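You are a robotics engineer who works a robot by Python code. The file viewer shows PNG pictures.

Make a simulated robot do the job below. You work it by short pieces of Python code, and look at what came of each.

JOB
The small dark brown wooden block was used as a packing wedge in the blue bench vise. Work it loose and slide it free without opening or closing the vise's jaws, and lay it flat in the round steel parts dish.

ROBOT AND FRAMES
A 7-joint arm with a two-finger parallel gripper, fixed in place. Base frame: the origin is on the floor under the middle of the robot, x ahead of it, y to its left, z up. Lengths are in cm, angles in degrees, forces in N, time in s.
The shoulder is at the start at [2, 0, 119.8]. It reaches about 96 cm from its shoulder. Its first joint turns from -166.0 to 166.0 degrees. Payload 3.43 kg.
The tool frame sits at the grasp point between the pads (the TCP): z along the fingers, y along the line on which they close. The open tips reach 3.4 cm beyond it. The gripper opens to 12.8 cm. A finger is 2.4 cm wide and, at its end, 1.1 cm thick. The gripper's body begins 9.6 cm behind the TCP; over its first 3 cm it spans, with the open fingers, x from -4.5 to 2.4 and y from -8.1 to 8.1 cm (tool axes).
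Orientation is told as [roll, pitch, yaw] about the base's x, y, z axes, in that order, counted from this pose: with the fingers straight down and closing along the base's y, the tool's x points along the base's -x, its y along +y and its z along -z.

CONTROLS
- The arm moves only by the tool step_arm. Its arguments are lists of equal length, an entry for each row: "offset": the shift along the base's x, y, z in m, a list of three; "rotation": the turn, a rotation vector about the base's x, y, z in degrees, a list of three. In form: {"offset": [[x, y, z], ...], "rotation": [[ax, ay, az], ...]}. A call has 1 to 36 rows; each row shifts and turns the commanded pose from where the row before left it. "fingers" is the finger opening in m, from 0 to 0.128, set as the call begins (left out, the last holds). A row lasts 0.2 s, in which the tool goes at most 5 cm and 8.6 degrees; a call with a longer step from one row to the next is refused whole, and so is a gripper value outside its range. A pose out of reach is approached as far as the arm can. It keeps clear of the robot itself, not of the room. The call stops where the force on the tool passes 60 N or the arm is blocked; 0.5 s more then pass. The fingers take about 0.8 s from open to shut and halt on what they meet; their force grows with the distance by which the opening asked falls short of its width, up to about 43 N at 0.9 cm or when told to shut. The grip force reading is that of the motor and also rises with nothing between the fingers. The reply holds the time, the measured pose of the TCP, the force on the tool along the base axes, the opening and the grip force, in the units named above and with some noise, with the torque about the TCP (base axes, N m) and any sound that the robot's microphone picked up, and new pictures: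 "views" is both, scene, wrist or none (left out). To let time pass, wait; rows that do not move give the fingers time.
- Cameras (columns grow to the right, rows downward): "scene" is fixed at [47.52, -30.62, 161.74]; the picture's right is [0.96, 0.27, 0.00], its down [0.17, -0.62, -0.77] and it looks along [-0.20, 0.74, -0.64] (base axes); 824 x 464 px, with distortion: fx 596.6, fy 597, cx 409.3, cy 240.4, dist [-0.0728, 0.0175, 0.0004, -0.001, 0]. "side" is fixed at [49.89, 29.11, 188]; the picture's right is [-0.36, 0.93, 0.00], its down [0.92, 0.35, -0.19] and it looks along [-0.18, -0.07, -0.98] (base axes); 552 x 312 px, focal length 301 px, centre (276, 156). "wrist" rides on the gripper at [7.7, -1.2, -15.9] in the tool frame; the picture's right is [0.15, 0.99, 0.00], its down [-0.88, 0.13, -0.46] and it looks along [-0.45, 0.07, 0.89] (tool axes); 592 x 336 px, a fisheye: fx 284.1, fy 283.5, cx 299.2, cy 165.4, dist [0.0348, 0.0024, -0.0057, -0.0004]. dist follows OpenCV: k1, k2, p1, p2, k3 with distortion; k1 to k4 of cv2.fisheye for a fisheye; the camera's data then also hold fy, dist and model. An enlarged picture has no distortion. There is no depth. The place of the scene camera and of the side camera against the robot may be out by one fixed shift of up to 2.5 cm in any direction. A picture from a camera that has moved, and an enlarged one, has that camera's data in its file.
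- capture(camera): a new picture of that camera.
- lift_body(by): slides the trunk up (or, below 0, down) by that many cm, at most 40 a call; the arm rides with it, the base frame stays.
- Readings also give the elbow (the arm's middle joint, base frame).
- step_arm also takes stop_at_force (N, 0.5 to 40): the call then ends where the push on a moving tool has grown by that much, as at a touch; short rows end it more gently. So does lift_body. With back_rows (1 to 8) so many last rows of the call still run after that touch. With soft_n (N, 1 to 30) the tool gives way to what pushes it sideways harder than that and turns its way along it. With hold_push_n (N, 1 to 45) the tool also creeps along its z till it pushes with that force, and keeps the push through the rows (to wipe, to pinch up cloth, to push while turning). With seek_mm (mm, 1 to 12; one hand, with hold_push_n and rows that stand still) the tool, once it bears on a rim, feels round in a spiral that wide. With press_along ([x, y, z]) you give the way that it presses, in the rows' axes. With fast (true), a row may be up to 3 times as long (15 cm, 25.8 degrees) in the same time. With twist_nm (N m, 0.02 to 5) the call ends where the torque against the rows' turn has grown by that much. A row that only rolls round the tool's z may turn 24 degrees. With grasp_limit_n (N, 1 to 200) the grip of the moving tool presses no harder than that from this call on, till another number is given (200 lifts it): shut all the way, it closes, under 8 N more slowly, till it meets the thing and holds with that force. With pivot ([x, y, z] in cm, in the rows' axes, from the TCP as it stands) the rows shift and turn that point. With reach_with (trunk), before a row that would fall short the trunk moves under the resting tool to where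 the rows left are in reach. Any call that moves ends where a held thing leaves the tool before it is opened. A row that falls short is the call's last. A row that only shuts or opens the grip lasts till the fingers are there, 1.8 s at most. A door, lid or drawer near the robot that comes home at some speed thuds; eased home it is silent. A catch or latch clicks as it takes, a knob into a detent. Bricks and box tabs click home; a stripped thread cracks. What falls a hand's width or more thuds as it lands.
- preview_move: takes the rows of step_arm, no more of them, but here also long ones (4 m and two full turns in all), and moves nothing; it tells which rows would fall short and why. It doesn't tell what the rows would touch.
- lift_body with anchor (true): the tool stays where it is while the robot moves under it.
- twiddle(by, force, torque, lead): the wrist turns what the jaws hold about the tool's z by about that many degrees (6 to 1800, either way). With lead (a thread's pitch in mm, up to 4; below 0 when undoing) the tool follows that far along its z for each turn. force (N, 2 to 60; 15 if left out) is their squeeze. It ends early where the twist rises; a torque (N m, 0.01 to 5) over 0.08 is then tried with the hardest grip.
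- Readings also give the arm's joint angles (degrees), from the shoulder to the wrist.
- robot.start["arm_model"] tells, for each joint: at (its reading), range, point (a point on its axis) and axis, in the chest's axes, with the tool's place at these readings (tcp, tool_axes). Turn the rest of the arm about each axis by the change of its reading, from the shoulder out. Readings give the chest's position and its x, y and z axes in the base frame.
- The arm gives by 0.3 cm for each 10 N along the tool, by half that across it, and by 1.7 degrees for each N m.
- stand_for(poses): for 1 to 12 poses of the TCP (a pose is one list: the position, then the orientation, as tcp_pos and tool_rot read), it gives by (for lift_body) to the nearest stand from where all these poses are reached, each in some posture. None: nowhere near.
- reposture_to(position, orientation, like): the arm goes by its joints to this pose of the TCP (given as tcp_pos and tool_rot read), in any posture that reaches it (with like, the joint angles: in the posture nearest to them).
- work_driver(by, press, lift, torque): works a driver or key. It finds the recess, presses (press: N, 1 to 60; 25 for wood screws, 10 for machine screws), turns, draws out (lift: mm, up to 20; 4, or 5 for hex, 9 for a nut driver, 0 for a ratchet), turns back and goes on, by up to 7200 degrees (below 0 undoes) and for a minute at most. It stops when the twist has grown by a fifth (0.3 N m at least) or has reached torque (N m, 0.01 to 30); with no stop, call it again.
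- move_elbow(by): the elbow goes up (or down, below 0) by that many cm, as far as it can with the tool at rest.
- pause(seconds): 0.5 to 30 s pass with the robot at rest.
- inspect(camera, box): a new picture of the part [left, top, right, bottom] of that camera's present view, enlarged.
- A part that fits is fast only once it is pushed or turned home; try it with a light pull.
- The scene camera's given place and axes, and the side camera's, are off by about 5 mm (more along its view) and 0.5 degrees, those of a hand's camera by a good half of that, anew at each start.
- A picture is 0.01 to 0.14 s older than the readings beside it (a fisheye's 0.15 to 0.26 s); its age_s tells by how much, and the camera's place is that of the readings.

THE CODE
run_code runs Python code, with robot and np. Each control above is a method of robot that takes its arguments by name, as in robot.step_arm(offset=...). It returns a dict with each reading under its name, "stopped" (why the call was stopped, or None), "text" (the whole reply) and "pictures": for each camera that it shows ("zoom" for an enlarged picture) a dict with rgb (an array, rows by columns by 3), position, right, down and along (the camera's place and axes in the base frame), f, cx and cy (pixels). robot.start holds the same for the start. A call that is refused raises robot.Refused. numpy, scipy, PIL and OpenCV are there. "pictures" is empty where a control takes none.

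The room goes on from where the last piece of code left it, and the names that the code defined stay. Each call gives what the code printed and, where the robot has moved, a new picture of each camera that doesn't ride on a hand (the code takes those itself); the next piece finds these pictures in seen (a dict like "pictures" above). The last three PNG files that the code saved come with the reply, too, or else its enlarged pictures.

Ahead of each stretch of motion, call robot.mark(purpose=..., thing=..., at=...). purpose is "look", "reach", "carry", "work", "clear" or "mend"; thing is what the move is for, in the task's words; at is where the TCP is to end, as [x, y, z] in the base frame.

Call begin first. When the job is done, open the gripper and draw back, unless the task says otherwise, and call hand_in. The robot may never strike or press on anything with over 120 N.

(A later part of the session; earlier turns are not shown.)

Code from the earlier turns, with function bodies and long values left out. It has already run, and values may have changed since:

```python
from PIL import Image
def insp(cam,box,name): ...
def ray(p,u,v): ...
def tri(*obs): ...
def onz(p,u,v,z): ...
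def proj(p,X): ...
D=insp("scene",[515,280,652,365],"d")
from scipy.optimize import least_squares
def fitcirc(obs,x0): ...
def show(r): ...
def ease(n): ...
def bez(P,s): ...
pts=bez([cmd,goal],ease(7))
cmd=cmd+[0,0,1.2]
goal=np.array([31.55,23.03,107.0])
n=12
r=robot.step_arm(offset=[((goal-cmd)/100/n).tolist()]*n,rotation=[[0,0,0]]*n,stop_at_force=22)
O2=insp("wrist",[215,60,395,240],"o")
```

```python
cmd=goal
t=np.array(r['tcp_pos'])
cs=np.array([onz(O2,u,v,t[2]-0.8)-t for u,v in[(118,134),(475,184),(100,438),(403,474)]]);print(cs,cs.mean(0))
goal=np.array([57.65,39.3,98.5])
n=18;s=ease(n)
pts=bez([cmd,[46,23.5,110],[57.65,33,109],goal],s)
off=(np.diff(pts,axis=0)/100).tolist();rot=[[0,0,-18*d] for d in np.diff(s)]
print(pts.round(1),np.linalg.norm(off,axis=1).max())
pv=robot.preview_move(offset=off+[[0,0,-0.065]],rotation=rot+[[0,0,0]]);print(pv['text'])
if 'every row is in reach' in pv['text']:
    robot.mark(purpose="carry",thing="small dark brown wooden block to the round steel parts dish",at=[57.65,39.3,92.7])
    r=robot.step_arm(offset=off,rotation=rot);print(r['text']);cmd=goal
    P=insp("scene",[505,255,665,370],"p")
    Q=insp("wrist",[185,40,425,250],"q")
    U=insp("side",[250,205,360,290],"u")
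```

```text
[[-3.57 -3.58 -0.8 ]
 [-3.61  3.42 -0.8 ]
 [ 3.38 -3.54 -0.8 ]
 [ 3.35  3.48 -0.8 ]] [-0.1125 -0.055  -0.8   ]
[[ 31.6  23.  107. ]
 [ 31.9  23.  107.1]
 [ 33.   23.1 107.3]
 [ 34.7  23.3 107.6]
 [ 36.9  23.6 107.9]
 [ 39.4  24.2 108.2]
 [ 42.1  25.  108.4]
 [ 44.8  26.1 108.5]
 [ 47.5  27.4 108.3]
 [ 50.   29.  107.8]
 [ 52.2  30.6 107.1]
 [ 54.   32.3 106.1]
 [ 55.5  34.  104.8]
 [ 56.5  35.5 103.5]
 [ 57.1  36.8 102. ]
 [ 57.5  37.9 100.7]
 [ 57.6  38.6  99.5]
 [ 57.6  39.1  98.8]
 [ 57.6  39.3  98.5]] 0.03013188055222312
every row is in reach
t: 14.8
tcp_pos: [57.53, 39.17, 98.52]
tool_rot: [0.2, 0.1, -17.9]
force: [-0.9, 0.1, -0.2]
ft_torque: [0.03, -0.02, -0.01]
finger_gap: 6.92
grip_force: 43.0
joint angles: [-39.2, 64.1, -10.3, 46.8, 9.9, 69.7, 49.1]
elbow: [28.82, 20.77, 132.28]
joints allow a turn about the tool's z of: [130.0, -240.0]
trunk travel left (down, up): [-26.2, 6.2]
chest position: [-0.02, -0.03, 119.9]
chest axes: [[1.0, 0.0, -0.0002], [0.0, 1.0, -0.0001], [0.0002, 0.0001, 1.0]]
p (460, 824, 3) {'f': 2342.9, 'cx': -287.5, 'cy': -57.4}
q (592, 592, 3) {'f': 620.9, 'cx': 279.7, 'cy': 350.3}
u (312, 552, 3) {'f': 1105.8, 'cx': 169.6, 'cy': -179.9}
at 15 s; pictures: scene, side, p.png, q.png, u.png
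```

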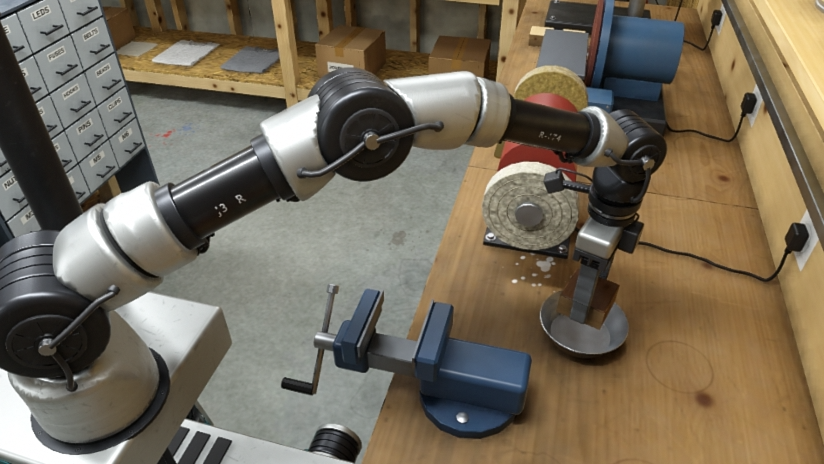

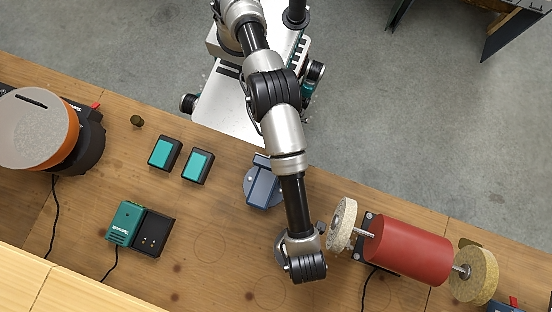

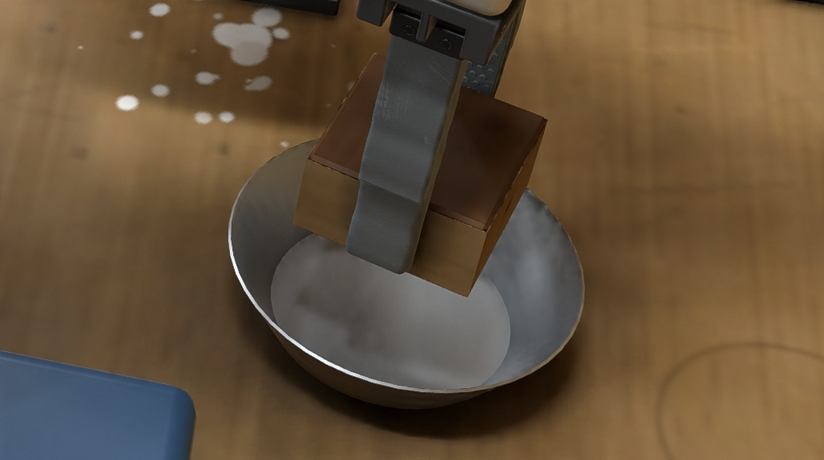

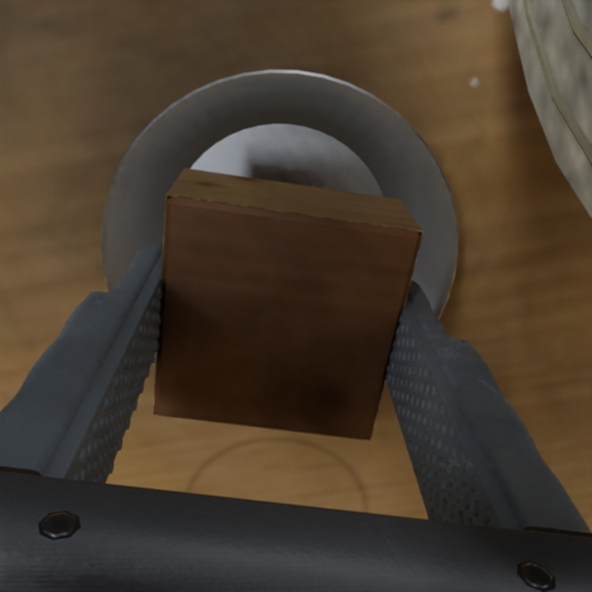

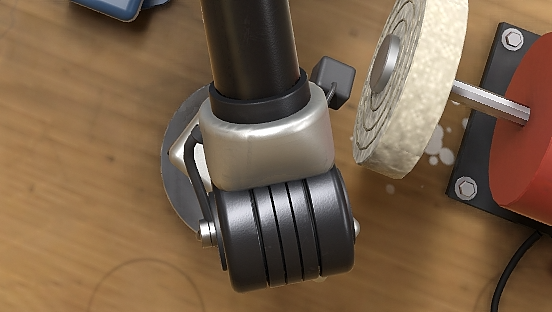

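```python
def fitR(p,pts,Rr,x0):
    def res(q):
        r=[]
        for u,v in pts:
            o,d=ray(p,u,v);X=o+d*(q[2]-o[2])/d[2]
            r.append(np.hypot(X[0]-q[0],X[1]-q[1])-Rr)
        return r
    s=least_squares(res,x0);return s.x.round(2),np.round(s.fun,2)
rim=[(102,235),(107,282),(122,160),(180,98),(277,69),(350,84),(420,137),(459,235),(450,295)]
bot=[(190,168),(230,134),(281,123),(330,136),(365,165),(382,194)]
for Rr in (6.9,7.0): print(fitR(Q,rim,Rr,[57,39,91]))
print(fitR(Q,bot,4.8,[57,39,88]))
t=np.array(r['tcp_pos'])
cs=np.array([onz(Q,u,v,t[2]-0.8) for u,v in[(167,195),(423,231),(154,414),(371,439)]]);print(cs,cs.mean(0))
# scene-camera view of the block (own frame)
for z in (97.7,98.0,98.3):
    cs=np.array([onz(P,u,v,z) for u,v in[(308,158),(486,231),(548,120),(375,54)]]);print(z,cs.mean(0),np.linalg.norm(np.diff(cs,axis=0),axis=1))
print(fitR(D,[(174,190),(360,45),(500,75),(654,262),(600,358),(450,396),(300,352),(215,286),(230,85)],6.97,[57,39,91]))
```

```text
(array([57.68, 39.16, 91.28]), array([-0.02, -0.02,  0.02,  0.03,  0.02, -0.02, -0.05,  0.02,  0.02]))
(array([57.8 , 39.14, 90.94]), array([-0.02, -0.02,  0.02,  0.03,  0.02, -0.02, -0.05,  0.02,  0.02]))
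(array([57.73, 39.1 , 87.75]), array([-0.01,  0.01,  0.01, -0.01, -0.01,  0.01]))
[[53.07 36.86 97.72]
 [55.2  43.53 97.72]
 [59.74 34.74 97.72]
 [61.85 41.44 97.72]] [57.465  39.1425 97.72  ]
97.7 [56.9975 39.1925 97.7   ] [7.00531941 7.08045902 7.04409682]
98.0 [56.9525 38.8675 98.    ] [6.96115651 7.04244986 7.0249911 ]
98.3 [56.91 38.54 98.3 ] [6.93254643 7.00771004 6.98382417]
(array([57.21, 38.64, 91.74]), array([ 0.  ,  0.06,  0.02, -0.02, -0.03,  0.03, -0.01,  0.04, -0.09]))
at 15 s; pictures: none, as the robot has not moved
```

```python
goal=np.array([cmd[0]+0.28,cmd[1]-0.03,93.5])
robot.mark(purpose="carry",thing="small dark brown wooden block into the round steel parts dish",at=[57.85,39.2,92.3])
pts=bez([cmd,[goal[0],goal[1],96],goal],ease(6))
r=robot.step_arm(offset=(np.diff(pts,axis=0)/100).tolist(),rotation=[[0,0,0]]*6);show(r);cmd=goal
if abs(r['force'][2])<3:
    r=robot.step_arm(offset=[[0,0,-0.0012]]*15,rotation=[[0,0,0]]*15,stop_at_force=3);print(r['text'])
P=insp("scene",[515,280,652,365],"p")
Q=insp("wrist",[185,40,425,250],"q")
```

```text
{'stopped': None, 't': 16.4, 'tcp_pos': [57.79, 39.32, 93.55], 'tool_rot': [0.2, 0.1, -17.9], 'force': [-0.5, 0.0, -1.3], 'ft_torque': [0.0, 0.0, 0.05], 'finger_gap': 6.92, 'grip_force': 43.1}
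t: 18.1
tcp_pos: [57.84, 39.25, 93.36]
tool_rot: [0.2, 0.0, -17.9]
force: [0.4, 0.1, 0.9]
ft_torque: [0.03, -0.02, 0.0]
finger_gap: 6.92
grip_force: 43.4
joint angles: [-38.8, 69.2, -9.8, 45.4, 10.1, 65.8, 49.0]
elbow: [29.74, 21.22, 129.46]
joints allow a turn about the tool's z of: [130.0, -240.0]
trunk travel left (down, up): [-26.3, 6.2]
chest position: [-0.04, -0.04, 119.9]
chest axes: [[1.0, 0.0, 0.0], [0.0, 1.0, 0.0], [0.0, 0.0, 1.0]]
stopped in row 6: the force on the tool changed by as much as was asked; the commanded pose now lies on the row's line, as far along as the tool got
p (460, 824, 3) {'f': 3162.5, 'cx': -522.8, 'cy': -210.6}
q (592, 592, 3) {'f': 620.9, 'cx': 279.7, 'cy': 350.3}
at 18 s; pictures: scene, side, p.png, q.png
```

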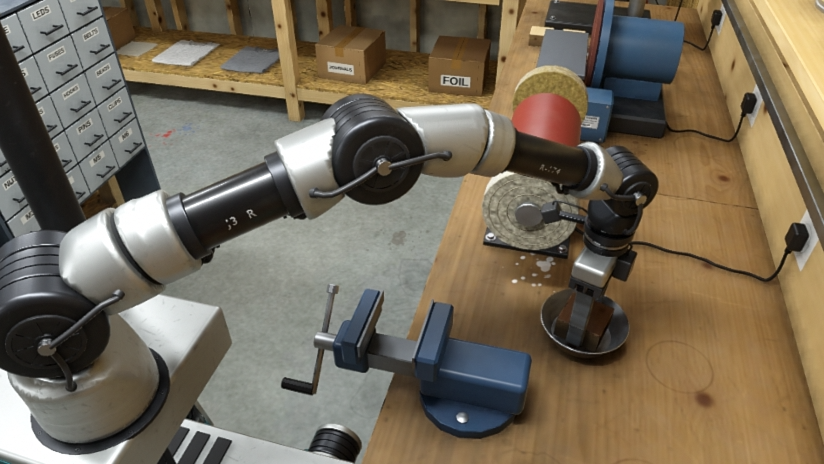

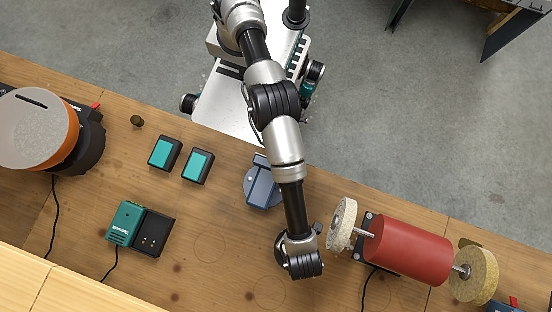

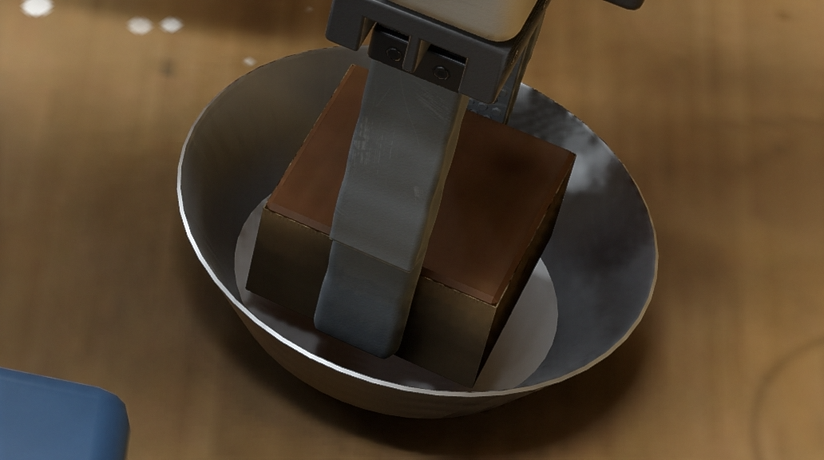

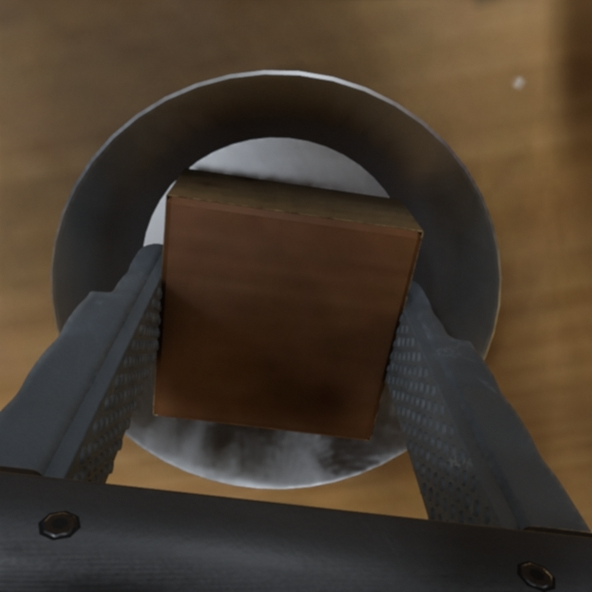

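```python
rim2=[(52,270),(57,322),(75,185),(140,113),(275,70),(370,91),(455,155),(501,280),(488,355),(135,441),(200,476),(280,489),(350,477),(402,452)]
bot2=[(144,243),(152,212),(200,160),(240,141),(277,137),(330,148),(365,171),(388,196)]
for Rr in (6.9,7.0): print(fitR(Q,rim2,Rr,[57,39,91]))
for Rr in (4.7,4.8): print(fitR(Q,bot2,Rr,[57,39,88]))
t=np.array(r['tcp_pos'])
cs=np.array([onz(Q,u,v,t[2]-0.8) for u,v in[(167,195),(423,231),(154,414),(371,439)]]);print(cs,cs.mean(0))
for dz in(4.0,4.25,4.5): print(dz,proj(Q,[cs[0,0],cs[0,1],t[2]-dz]),proj(Q,[cs[1,0],cs[1,1],t[2]-dz]))
# scene frame
for z in (92.6,92.9,93.2):
    c2=np.array([onz(P,u,v,z) for u,v in[(263,208),(497,306),(577,153),(352,64)]]);print(z,c2.mean(0),np.linalg.norm(np.diff(c2,axis=0),axis=1))
botD=[(231,262),(360,168),(554,315),(480,204),(270,192),(520,383)]
rimD=[(174,190),(360,45),(500,75),(654,262),(600,358),(450,396),(300,352),(215,286),(230,85)]
def fitZ(p,pts,z):
    X=np.array([onz(p,u,v,z) for u,v in pts])
    s=least_squares(lambda q:np.hypot(X[:,0]-q[0],X[:,1]-q[1])-q[2],[57,39,5]);return s.x.round(2)
for z in(88.3,88.6,88.9,89.2):print('floor',z,fitZ(D,botD,z))
for z in(91.5,91.8,92.1):print('rim',z,fitZ(D,rimD,z))
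V=insp("wrist",[235,70,365,150],"v")
Image.fromarray(np.clip((V['rgb']/255.)**0.55*255,0,255).astype('uint8')).save('v.png')
```

```text
(array([57.87, 39.34, 91.32]), array([-0.  , -0.02,  0.03,  0.01,  0.02, -0.03, -0.04, -0.01,  0.06,
       -0.03,  0.  ,  0.03, -0.  , -0.03]))
(array([57.99, 39.32, 91.07]), array([-0.  , -0.02,  0.03,  0.01,  0.02, -0.03, -0.04, -0.01,  0.06,
       -0.03,  0.  ,  0.03, -0.  , -0.03]))
(array([57.75, 39.3 , 88.27]), array([-0.02,  0.03, -0.03,  0.01,  0.  ,  0.01, -0.02,  0.01]))
(array([57.91, 39.28, 87.83]), array([-0.02,  0.04, -0.03,  0.01,  0.  ,  0.01, -0.02,  0.01]))
[[53.48 37.14 92.56]
 [55.57 43.75 92.56]
 [60.09 35.05 92.56]
 [62.18 41.69 92.56]] [57.83   39.4075 92.56  ]
4.0 [183.32493894 170.71531009] [401.81104346 202.07832425]
4.25 [184.39197307 169.12492739] [400.41533628 200.17590857]
4.5 [185.43489557 167.57048237] [399.05042555 198.31546994]
92.6 [57.325  39.1375 92.6   ] [7.04195995 7.12226088 7.04486338]
92.9 [57.2825 38.8325 92.9   ] [7.01034949 7.09716845 7.00368474]
93.2 [57.24   38.5325 93.2   ] [6.98831167 7.06555023 6.97207286]
floor 88.3 [57.25 38.81  4.83]
floor 88.6 [57.21 38.53  4.8 ]
floor 88.9 [57.16 38.25  4.78]
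floor 89.2 [57.13 37.96  4.76]
rim 91.5 [57.25 38.88  6.99]
rim 91.8 [57.2  38.59  6.96]
rim 92.1 [57.16 38.29  6.94]
v (592, 592, 3) {'f': 1229.2, 'cx': 292.0, 'cy': 547.0}
at 18 s; pictures: v.png
```

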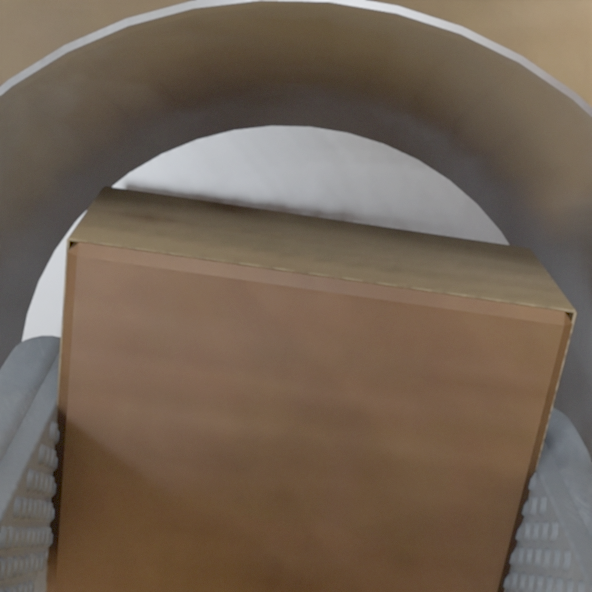

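```python
r=robot.pause(seconds=0.6);print(r['text'])
P=insp("scene",[515,285,652,362],"p")
Image.fromarray(np.clip((P['rgb']/255.)**0.6*255,0,255).astype('uint8')).save('p.png')
U=insp("side",[262,212,362,280],"u")
X=insp("scene",[490,170,670,330],"x")
```

```text
t: 18.8
tcp_pos: [57.84, 39.25, 93.36]
tool_rot: [0.2, 0.1, -17.9]
force: [-0.7, -0.2, 1.0]
mean force: [-0.02, -1.03, -0.18]
ft_torque: [-0.01, -0.01, 0.02]
finger_gap: 6.92
grip_force: 42.8
joint angles: [-38.8, 69.2, -9.8, 45.3, 10.1, 65.9, 49.0]
elbow: [29.74, 21.22, 129.46]
trunk travel left (down, up): [-26.3, 6.2]
chest position: [-0.04, -0.04, 119.9]
chest axes: [[1.0, 0.0, 0.0], [0.0, 1.0, 0.0], [0.0, 0.0, 1.0]]
p (460, 824, 3) {'f': 3489.6, 'cx': -619.5, 'cy': -261.5}
u (312, 552, 3) {'f': 1382.3, 'cx': 110.8, 'cy': -256.9}
x (460, 824, 3) {'f': 1688.5, 'cx': -77.6, 'cy': 202.4}
at 19 s; pictures: scene, side, p.png, u.png, x.png
```

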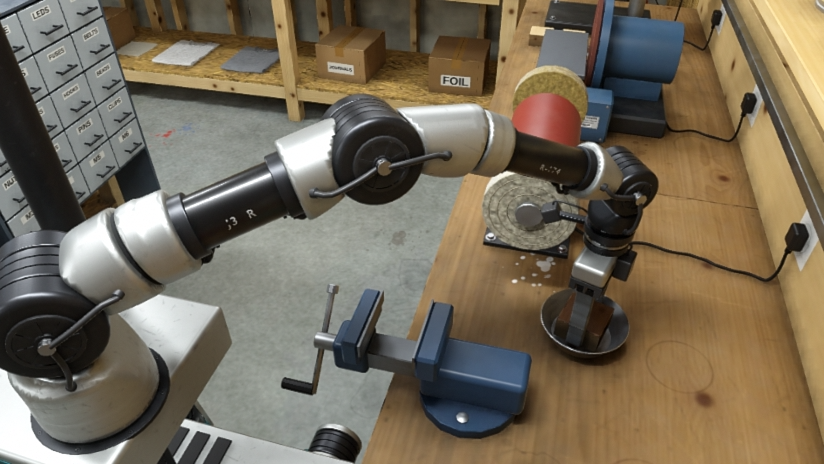

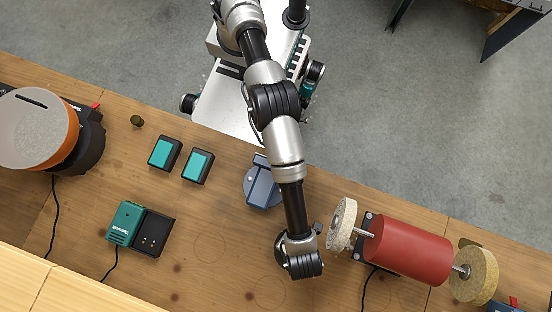

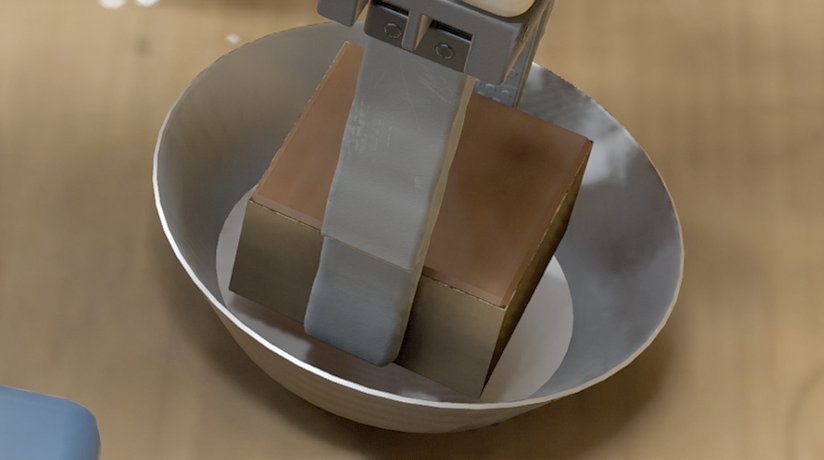

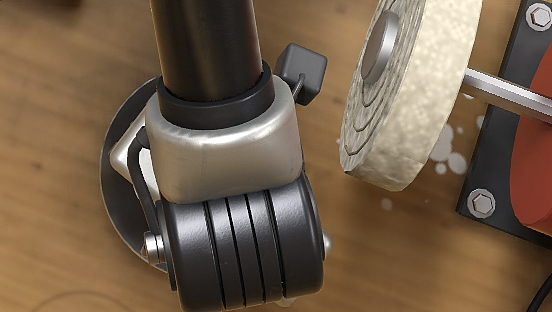

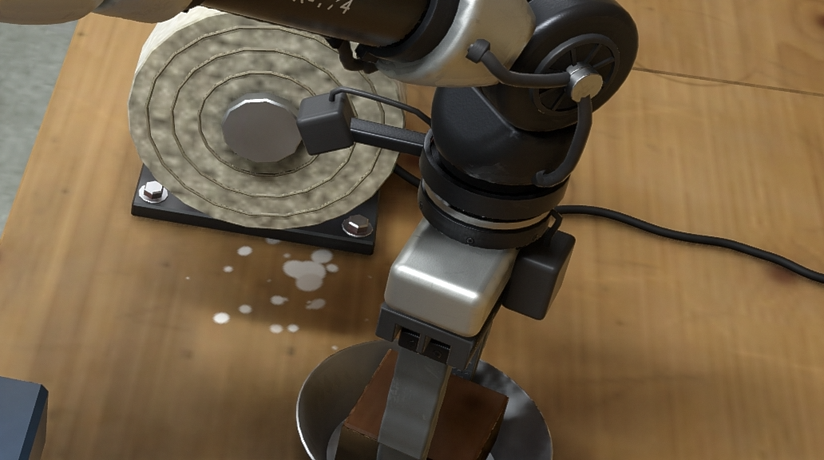

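```python
robot.mark(purpose="carry",thing="small dark brown wooden block into the round steel parts dish",at=[57.88,39.13,92.6])
off=[[0.0002,-0.0006,-0.0008]]*2+[[0,0,-0.001]]*10
r=robot.step_arm(offset=off,rotation=[[0,0,0]]*len(off),stop_at_force=6);print(r['text'])
P=insp("scene",[515,285,652,362],"p")
Image.fromarray(np.clip((P['rgb']/255.)**0.6*255,0,255).astype('uint8')).save('p.png')
Q=insp("wrist",[185,40,425,250],"q")
```

```text
t: 20.5
tcp_pos: [57.84, 39.23, 93.35]
tool_rot: [0.2, 0.1, -17.8]
force: [0.0, -0.7, 0.4]
ft_torque: [0.03, 0.02, -0.01]
finger_gap: 6.92
grip_force: 43.3
joint angles: [-38.8, 69.2, -9.7, 45.4, 10.1, 65.8, 49.0]
elbow: [29.74, 21.22, 129.46]
joints allow a turn about the tool's z of: [130.0, -240.0]
trunk travel left (down, up): [-26.3, 6.2]
chest position: [-0.04, -0.04, 119.89]
chest axes: [[1.0, 0.0, 0.0], [0.0, 1.0, 0.0], [0.0, 0.0, 1.0]]
stopped in row 6: the force on the tool changed by as much as was asked; the commanded pose now lies on the row's line, as far along as the tool got
p (460, 824, 3) {'f': 3489.6, 'cx': -619.5, 'cy': -261.5}
q (592, 592, 3) {'f': 620.9, 'cx': 279.7, 'cy': 350.3}
at 20 s; pictures: scene, side, p.png, q.png
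```

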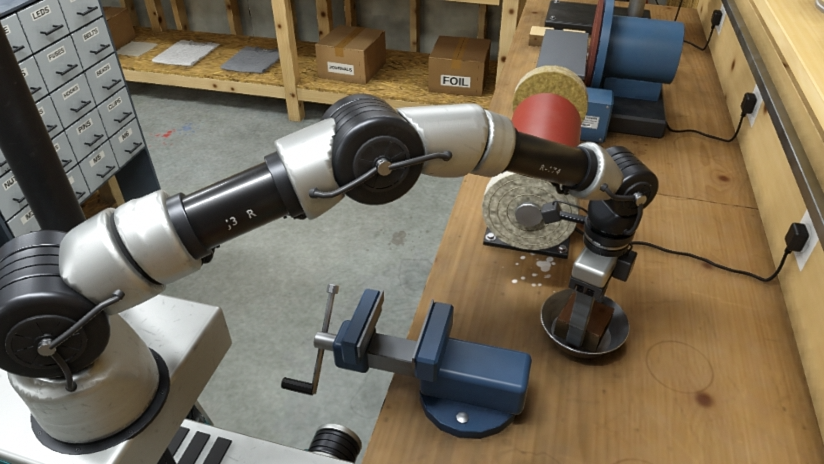

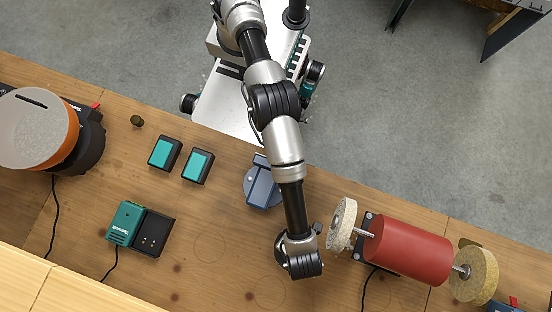

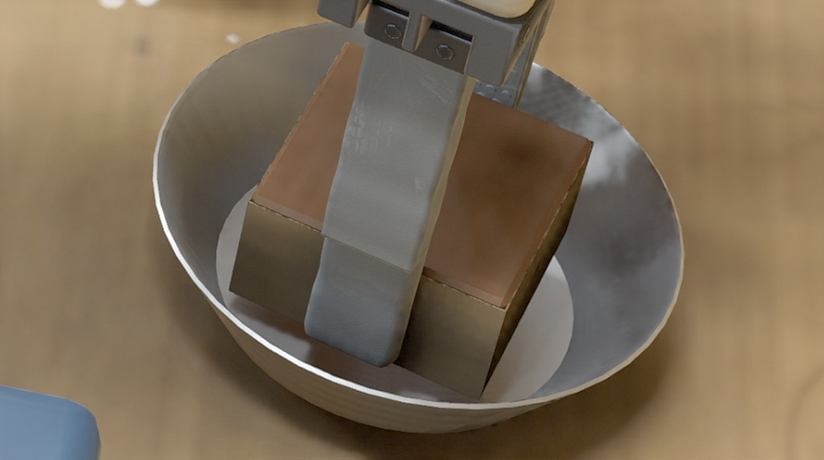

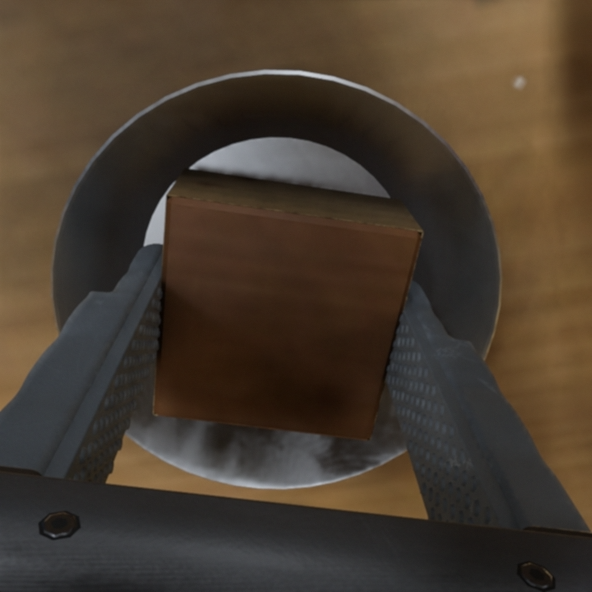

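```python
cmd=np.array(r['tcp_pos'])
goal=np.array([52,27,110.])
robot.mark(purpose="clear",thing="small dark brown wooden block",at=goal.tolist())
r=robot.step_arm(offset=[[0,0,0]]*2,rotation=[[0,0,0]]*2,fingers=0.08);show(r)
assert r['finger_gap']>7.6
n=14
pts=bez([cmd,cmd+[0,0,7],cmd+[0,0,11],cmd+[0,0,14],goal],ease(n))
off=np.diff(pts,axis=0)/100;print(pts.round(1),np.linalg.norm(off,axis=1).max())
r=robot.step_arm(offset=off.tolist(),rotation=[[0,0,0]]*n);show(r)
P=insp("scene",[515,280,652,365],"p")
U=insp("side",[250,222,342,276],"u")
Z=insp("scene",[310,265,490,400],"z")
```

```text
{'stopped': None, 't': 21.2, 'tcp_pos': [57.87, 39.14, 93.22], 'tool_rot': [0.2, 0.1, -17.8], 'force': [0.0, 0.5, -0.1], 'ft_torque': [0.0, 0.03, -0.02], 'finger_gap': 7.98, 'grip_force': 0.2}
[[ 57.8  39.2  93.4]
 [ 57.8  39.2  93.8]
 [ 57.8  39.2  94.8]
 [ 57.8  39.2  96.4]
 [ 57.8  39.2  98.3]
 [ 57.8  39.1 100.2]
 [ 57.7  38.9 102. ]
 [ 57.5  38.5 103.8]
 [ 57.1  37.6 105.3]
 [ 56.4  36.1 106.7]
 [ 55.4  34.2 107.8]
 [ 54.3  31.8 108.7]
 [ 53.2  29.5 109.4]
 [ 52.3  27.7 109.8]
 [ 52.   27.  110. ]] 0.027572696038066617
{'stopped': None, 't': 24.6, 'tcp_pos': [51.97, 27.12, 109.8], 'tool_rot': [0.2, 0.0, -17.8], 'force': [-0.6, 0.6, 1.0], 'ft_torque': [0.03, 0.0, -0.01], 'finger_gap': 7.98, 'grip_force': 0.1}
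p (460, 824, 3) {'f': 3162.5, 'cx': -522.8, 'cy': -210.6}
u (312, 552, 3) {'f': 1740.7, 'cx': 160.4, 'cy': -381.3}
z (460, 824, 3) {'f': 2018.8, 'cx': 443.4, 'cy': -83.3}
at 25 s; pictures: scene, side, p.png, u.png, z.png
```

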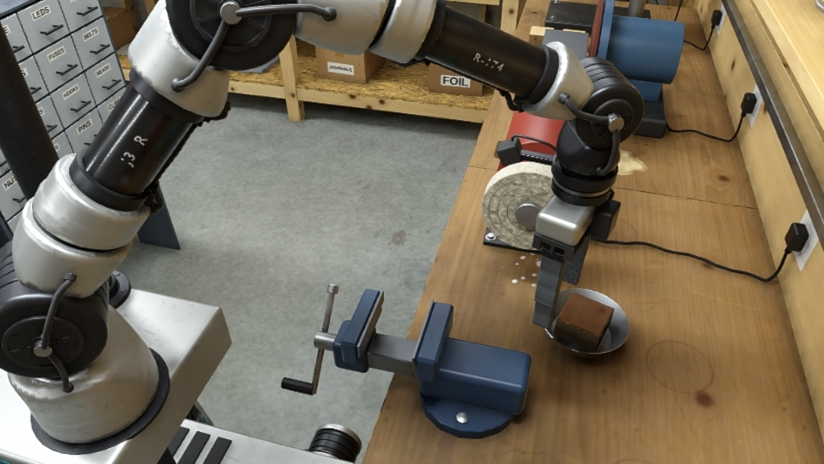

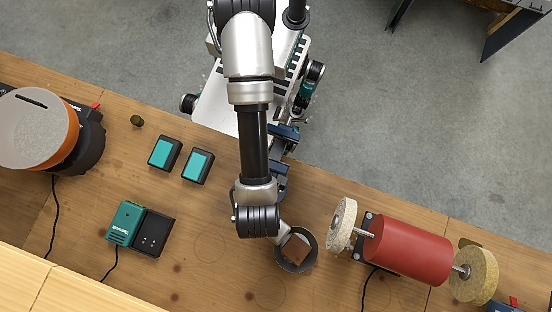

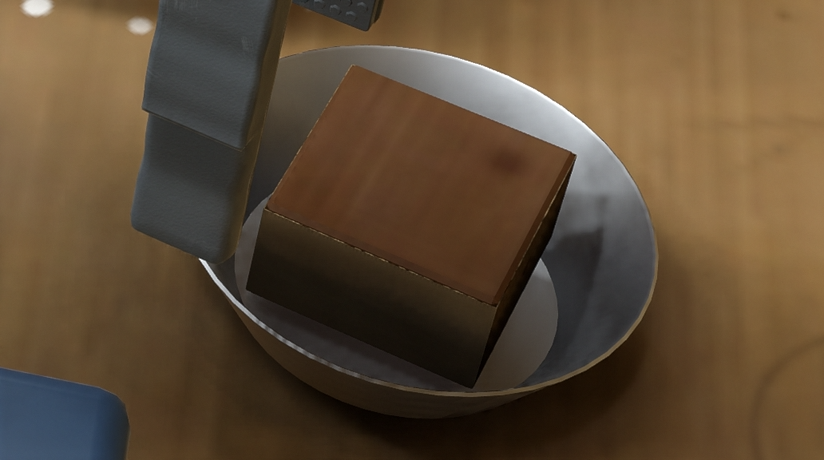

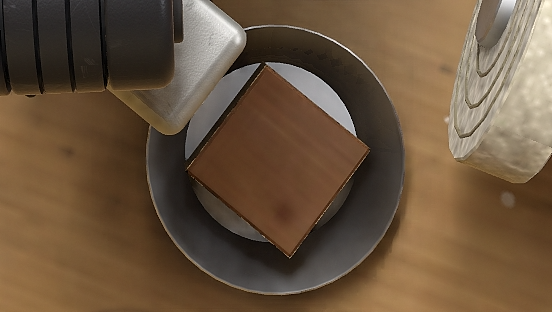

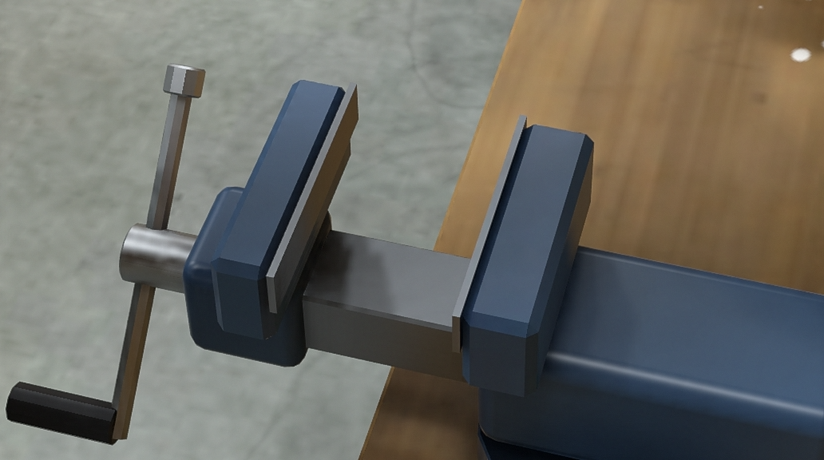

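Request:
hand_in()

```text
Handed in.
```

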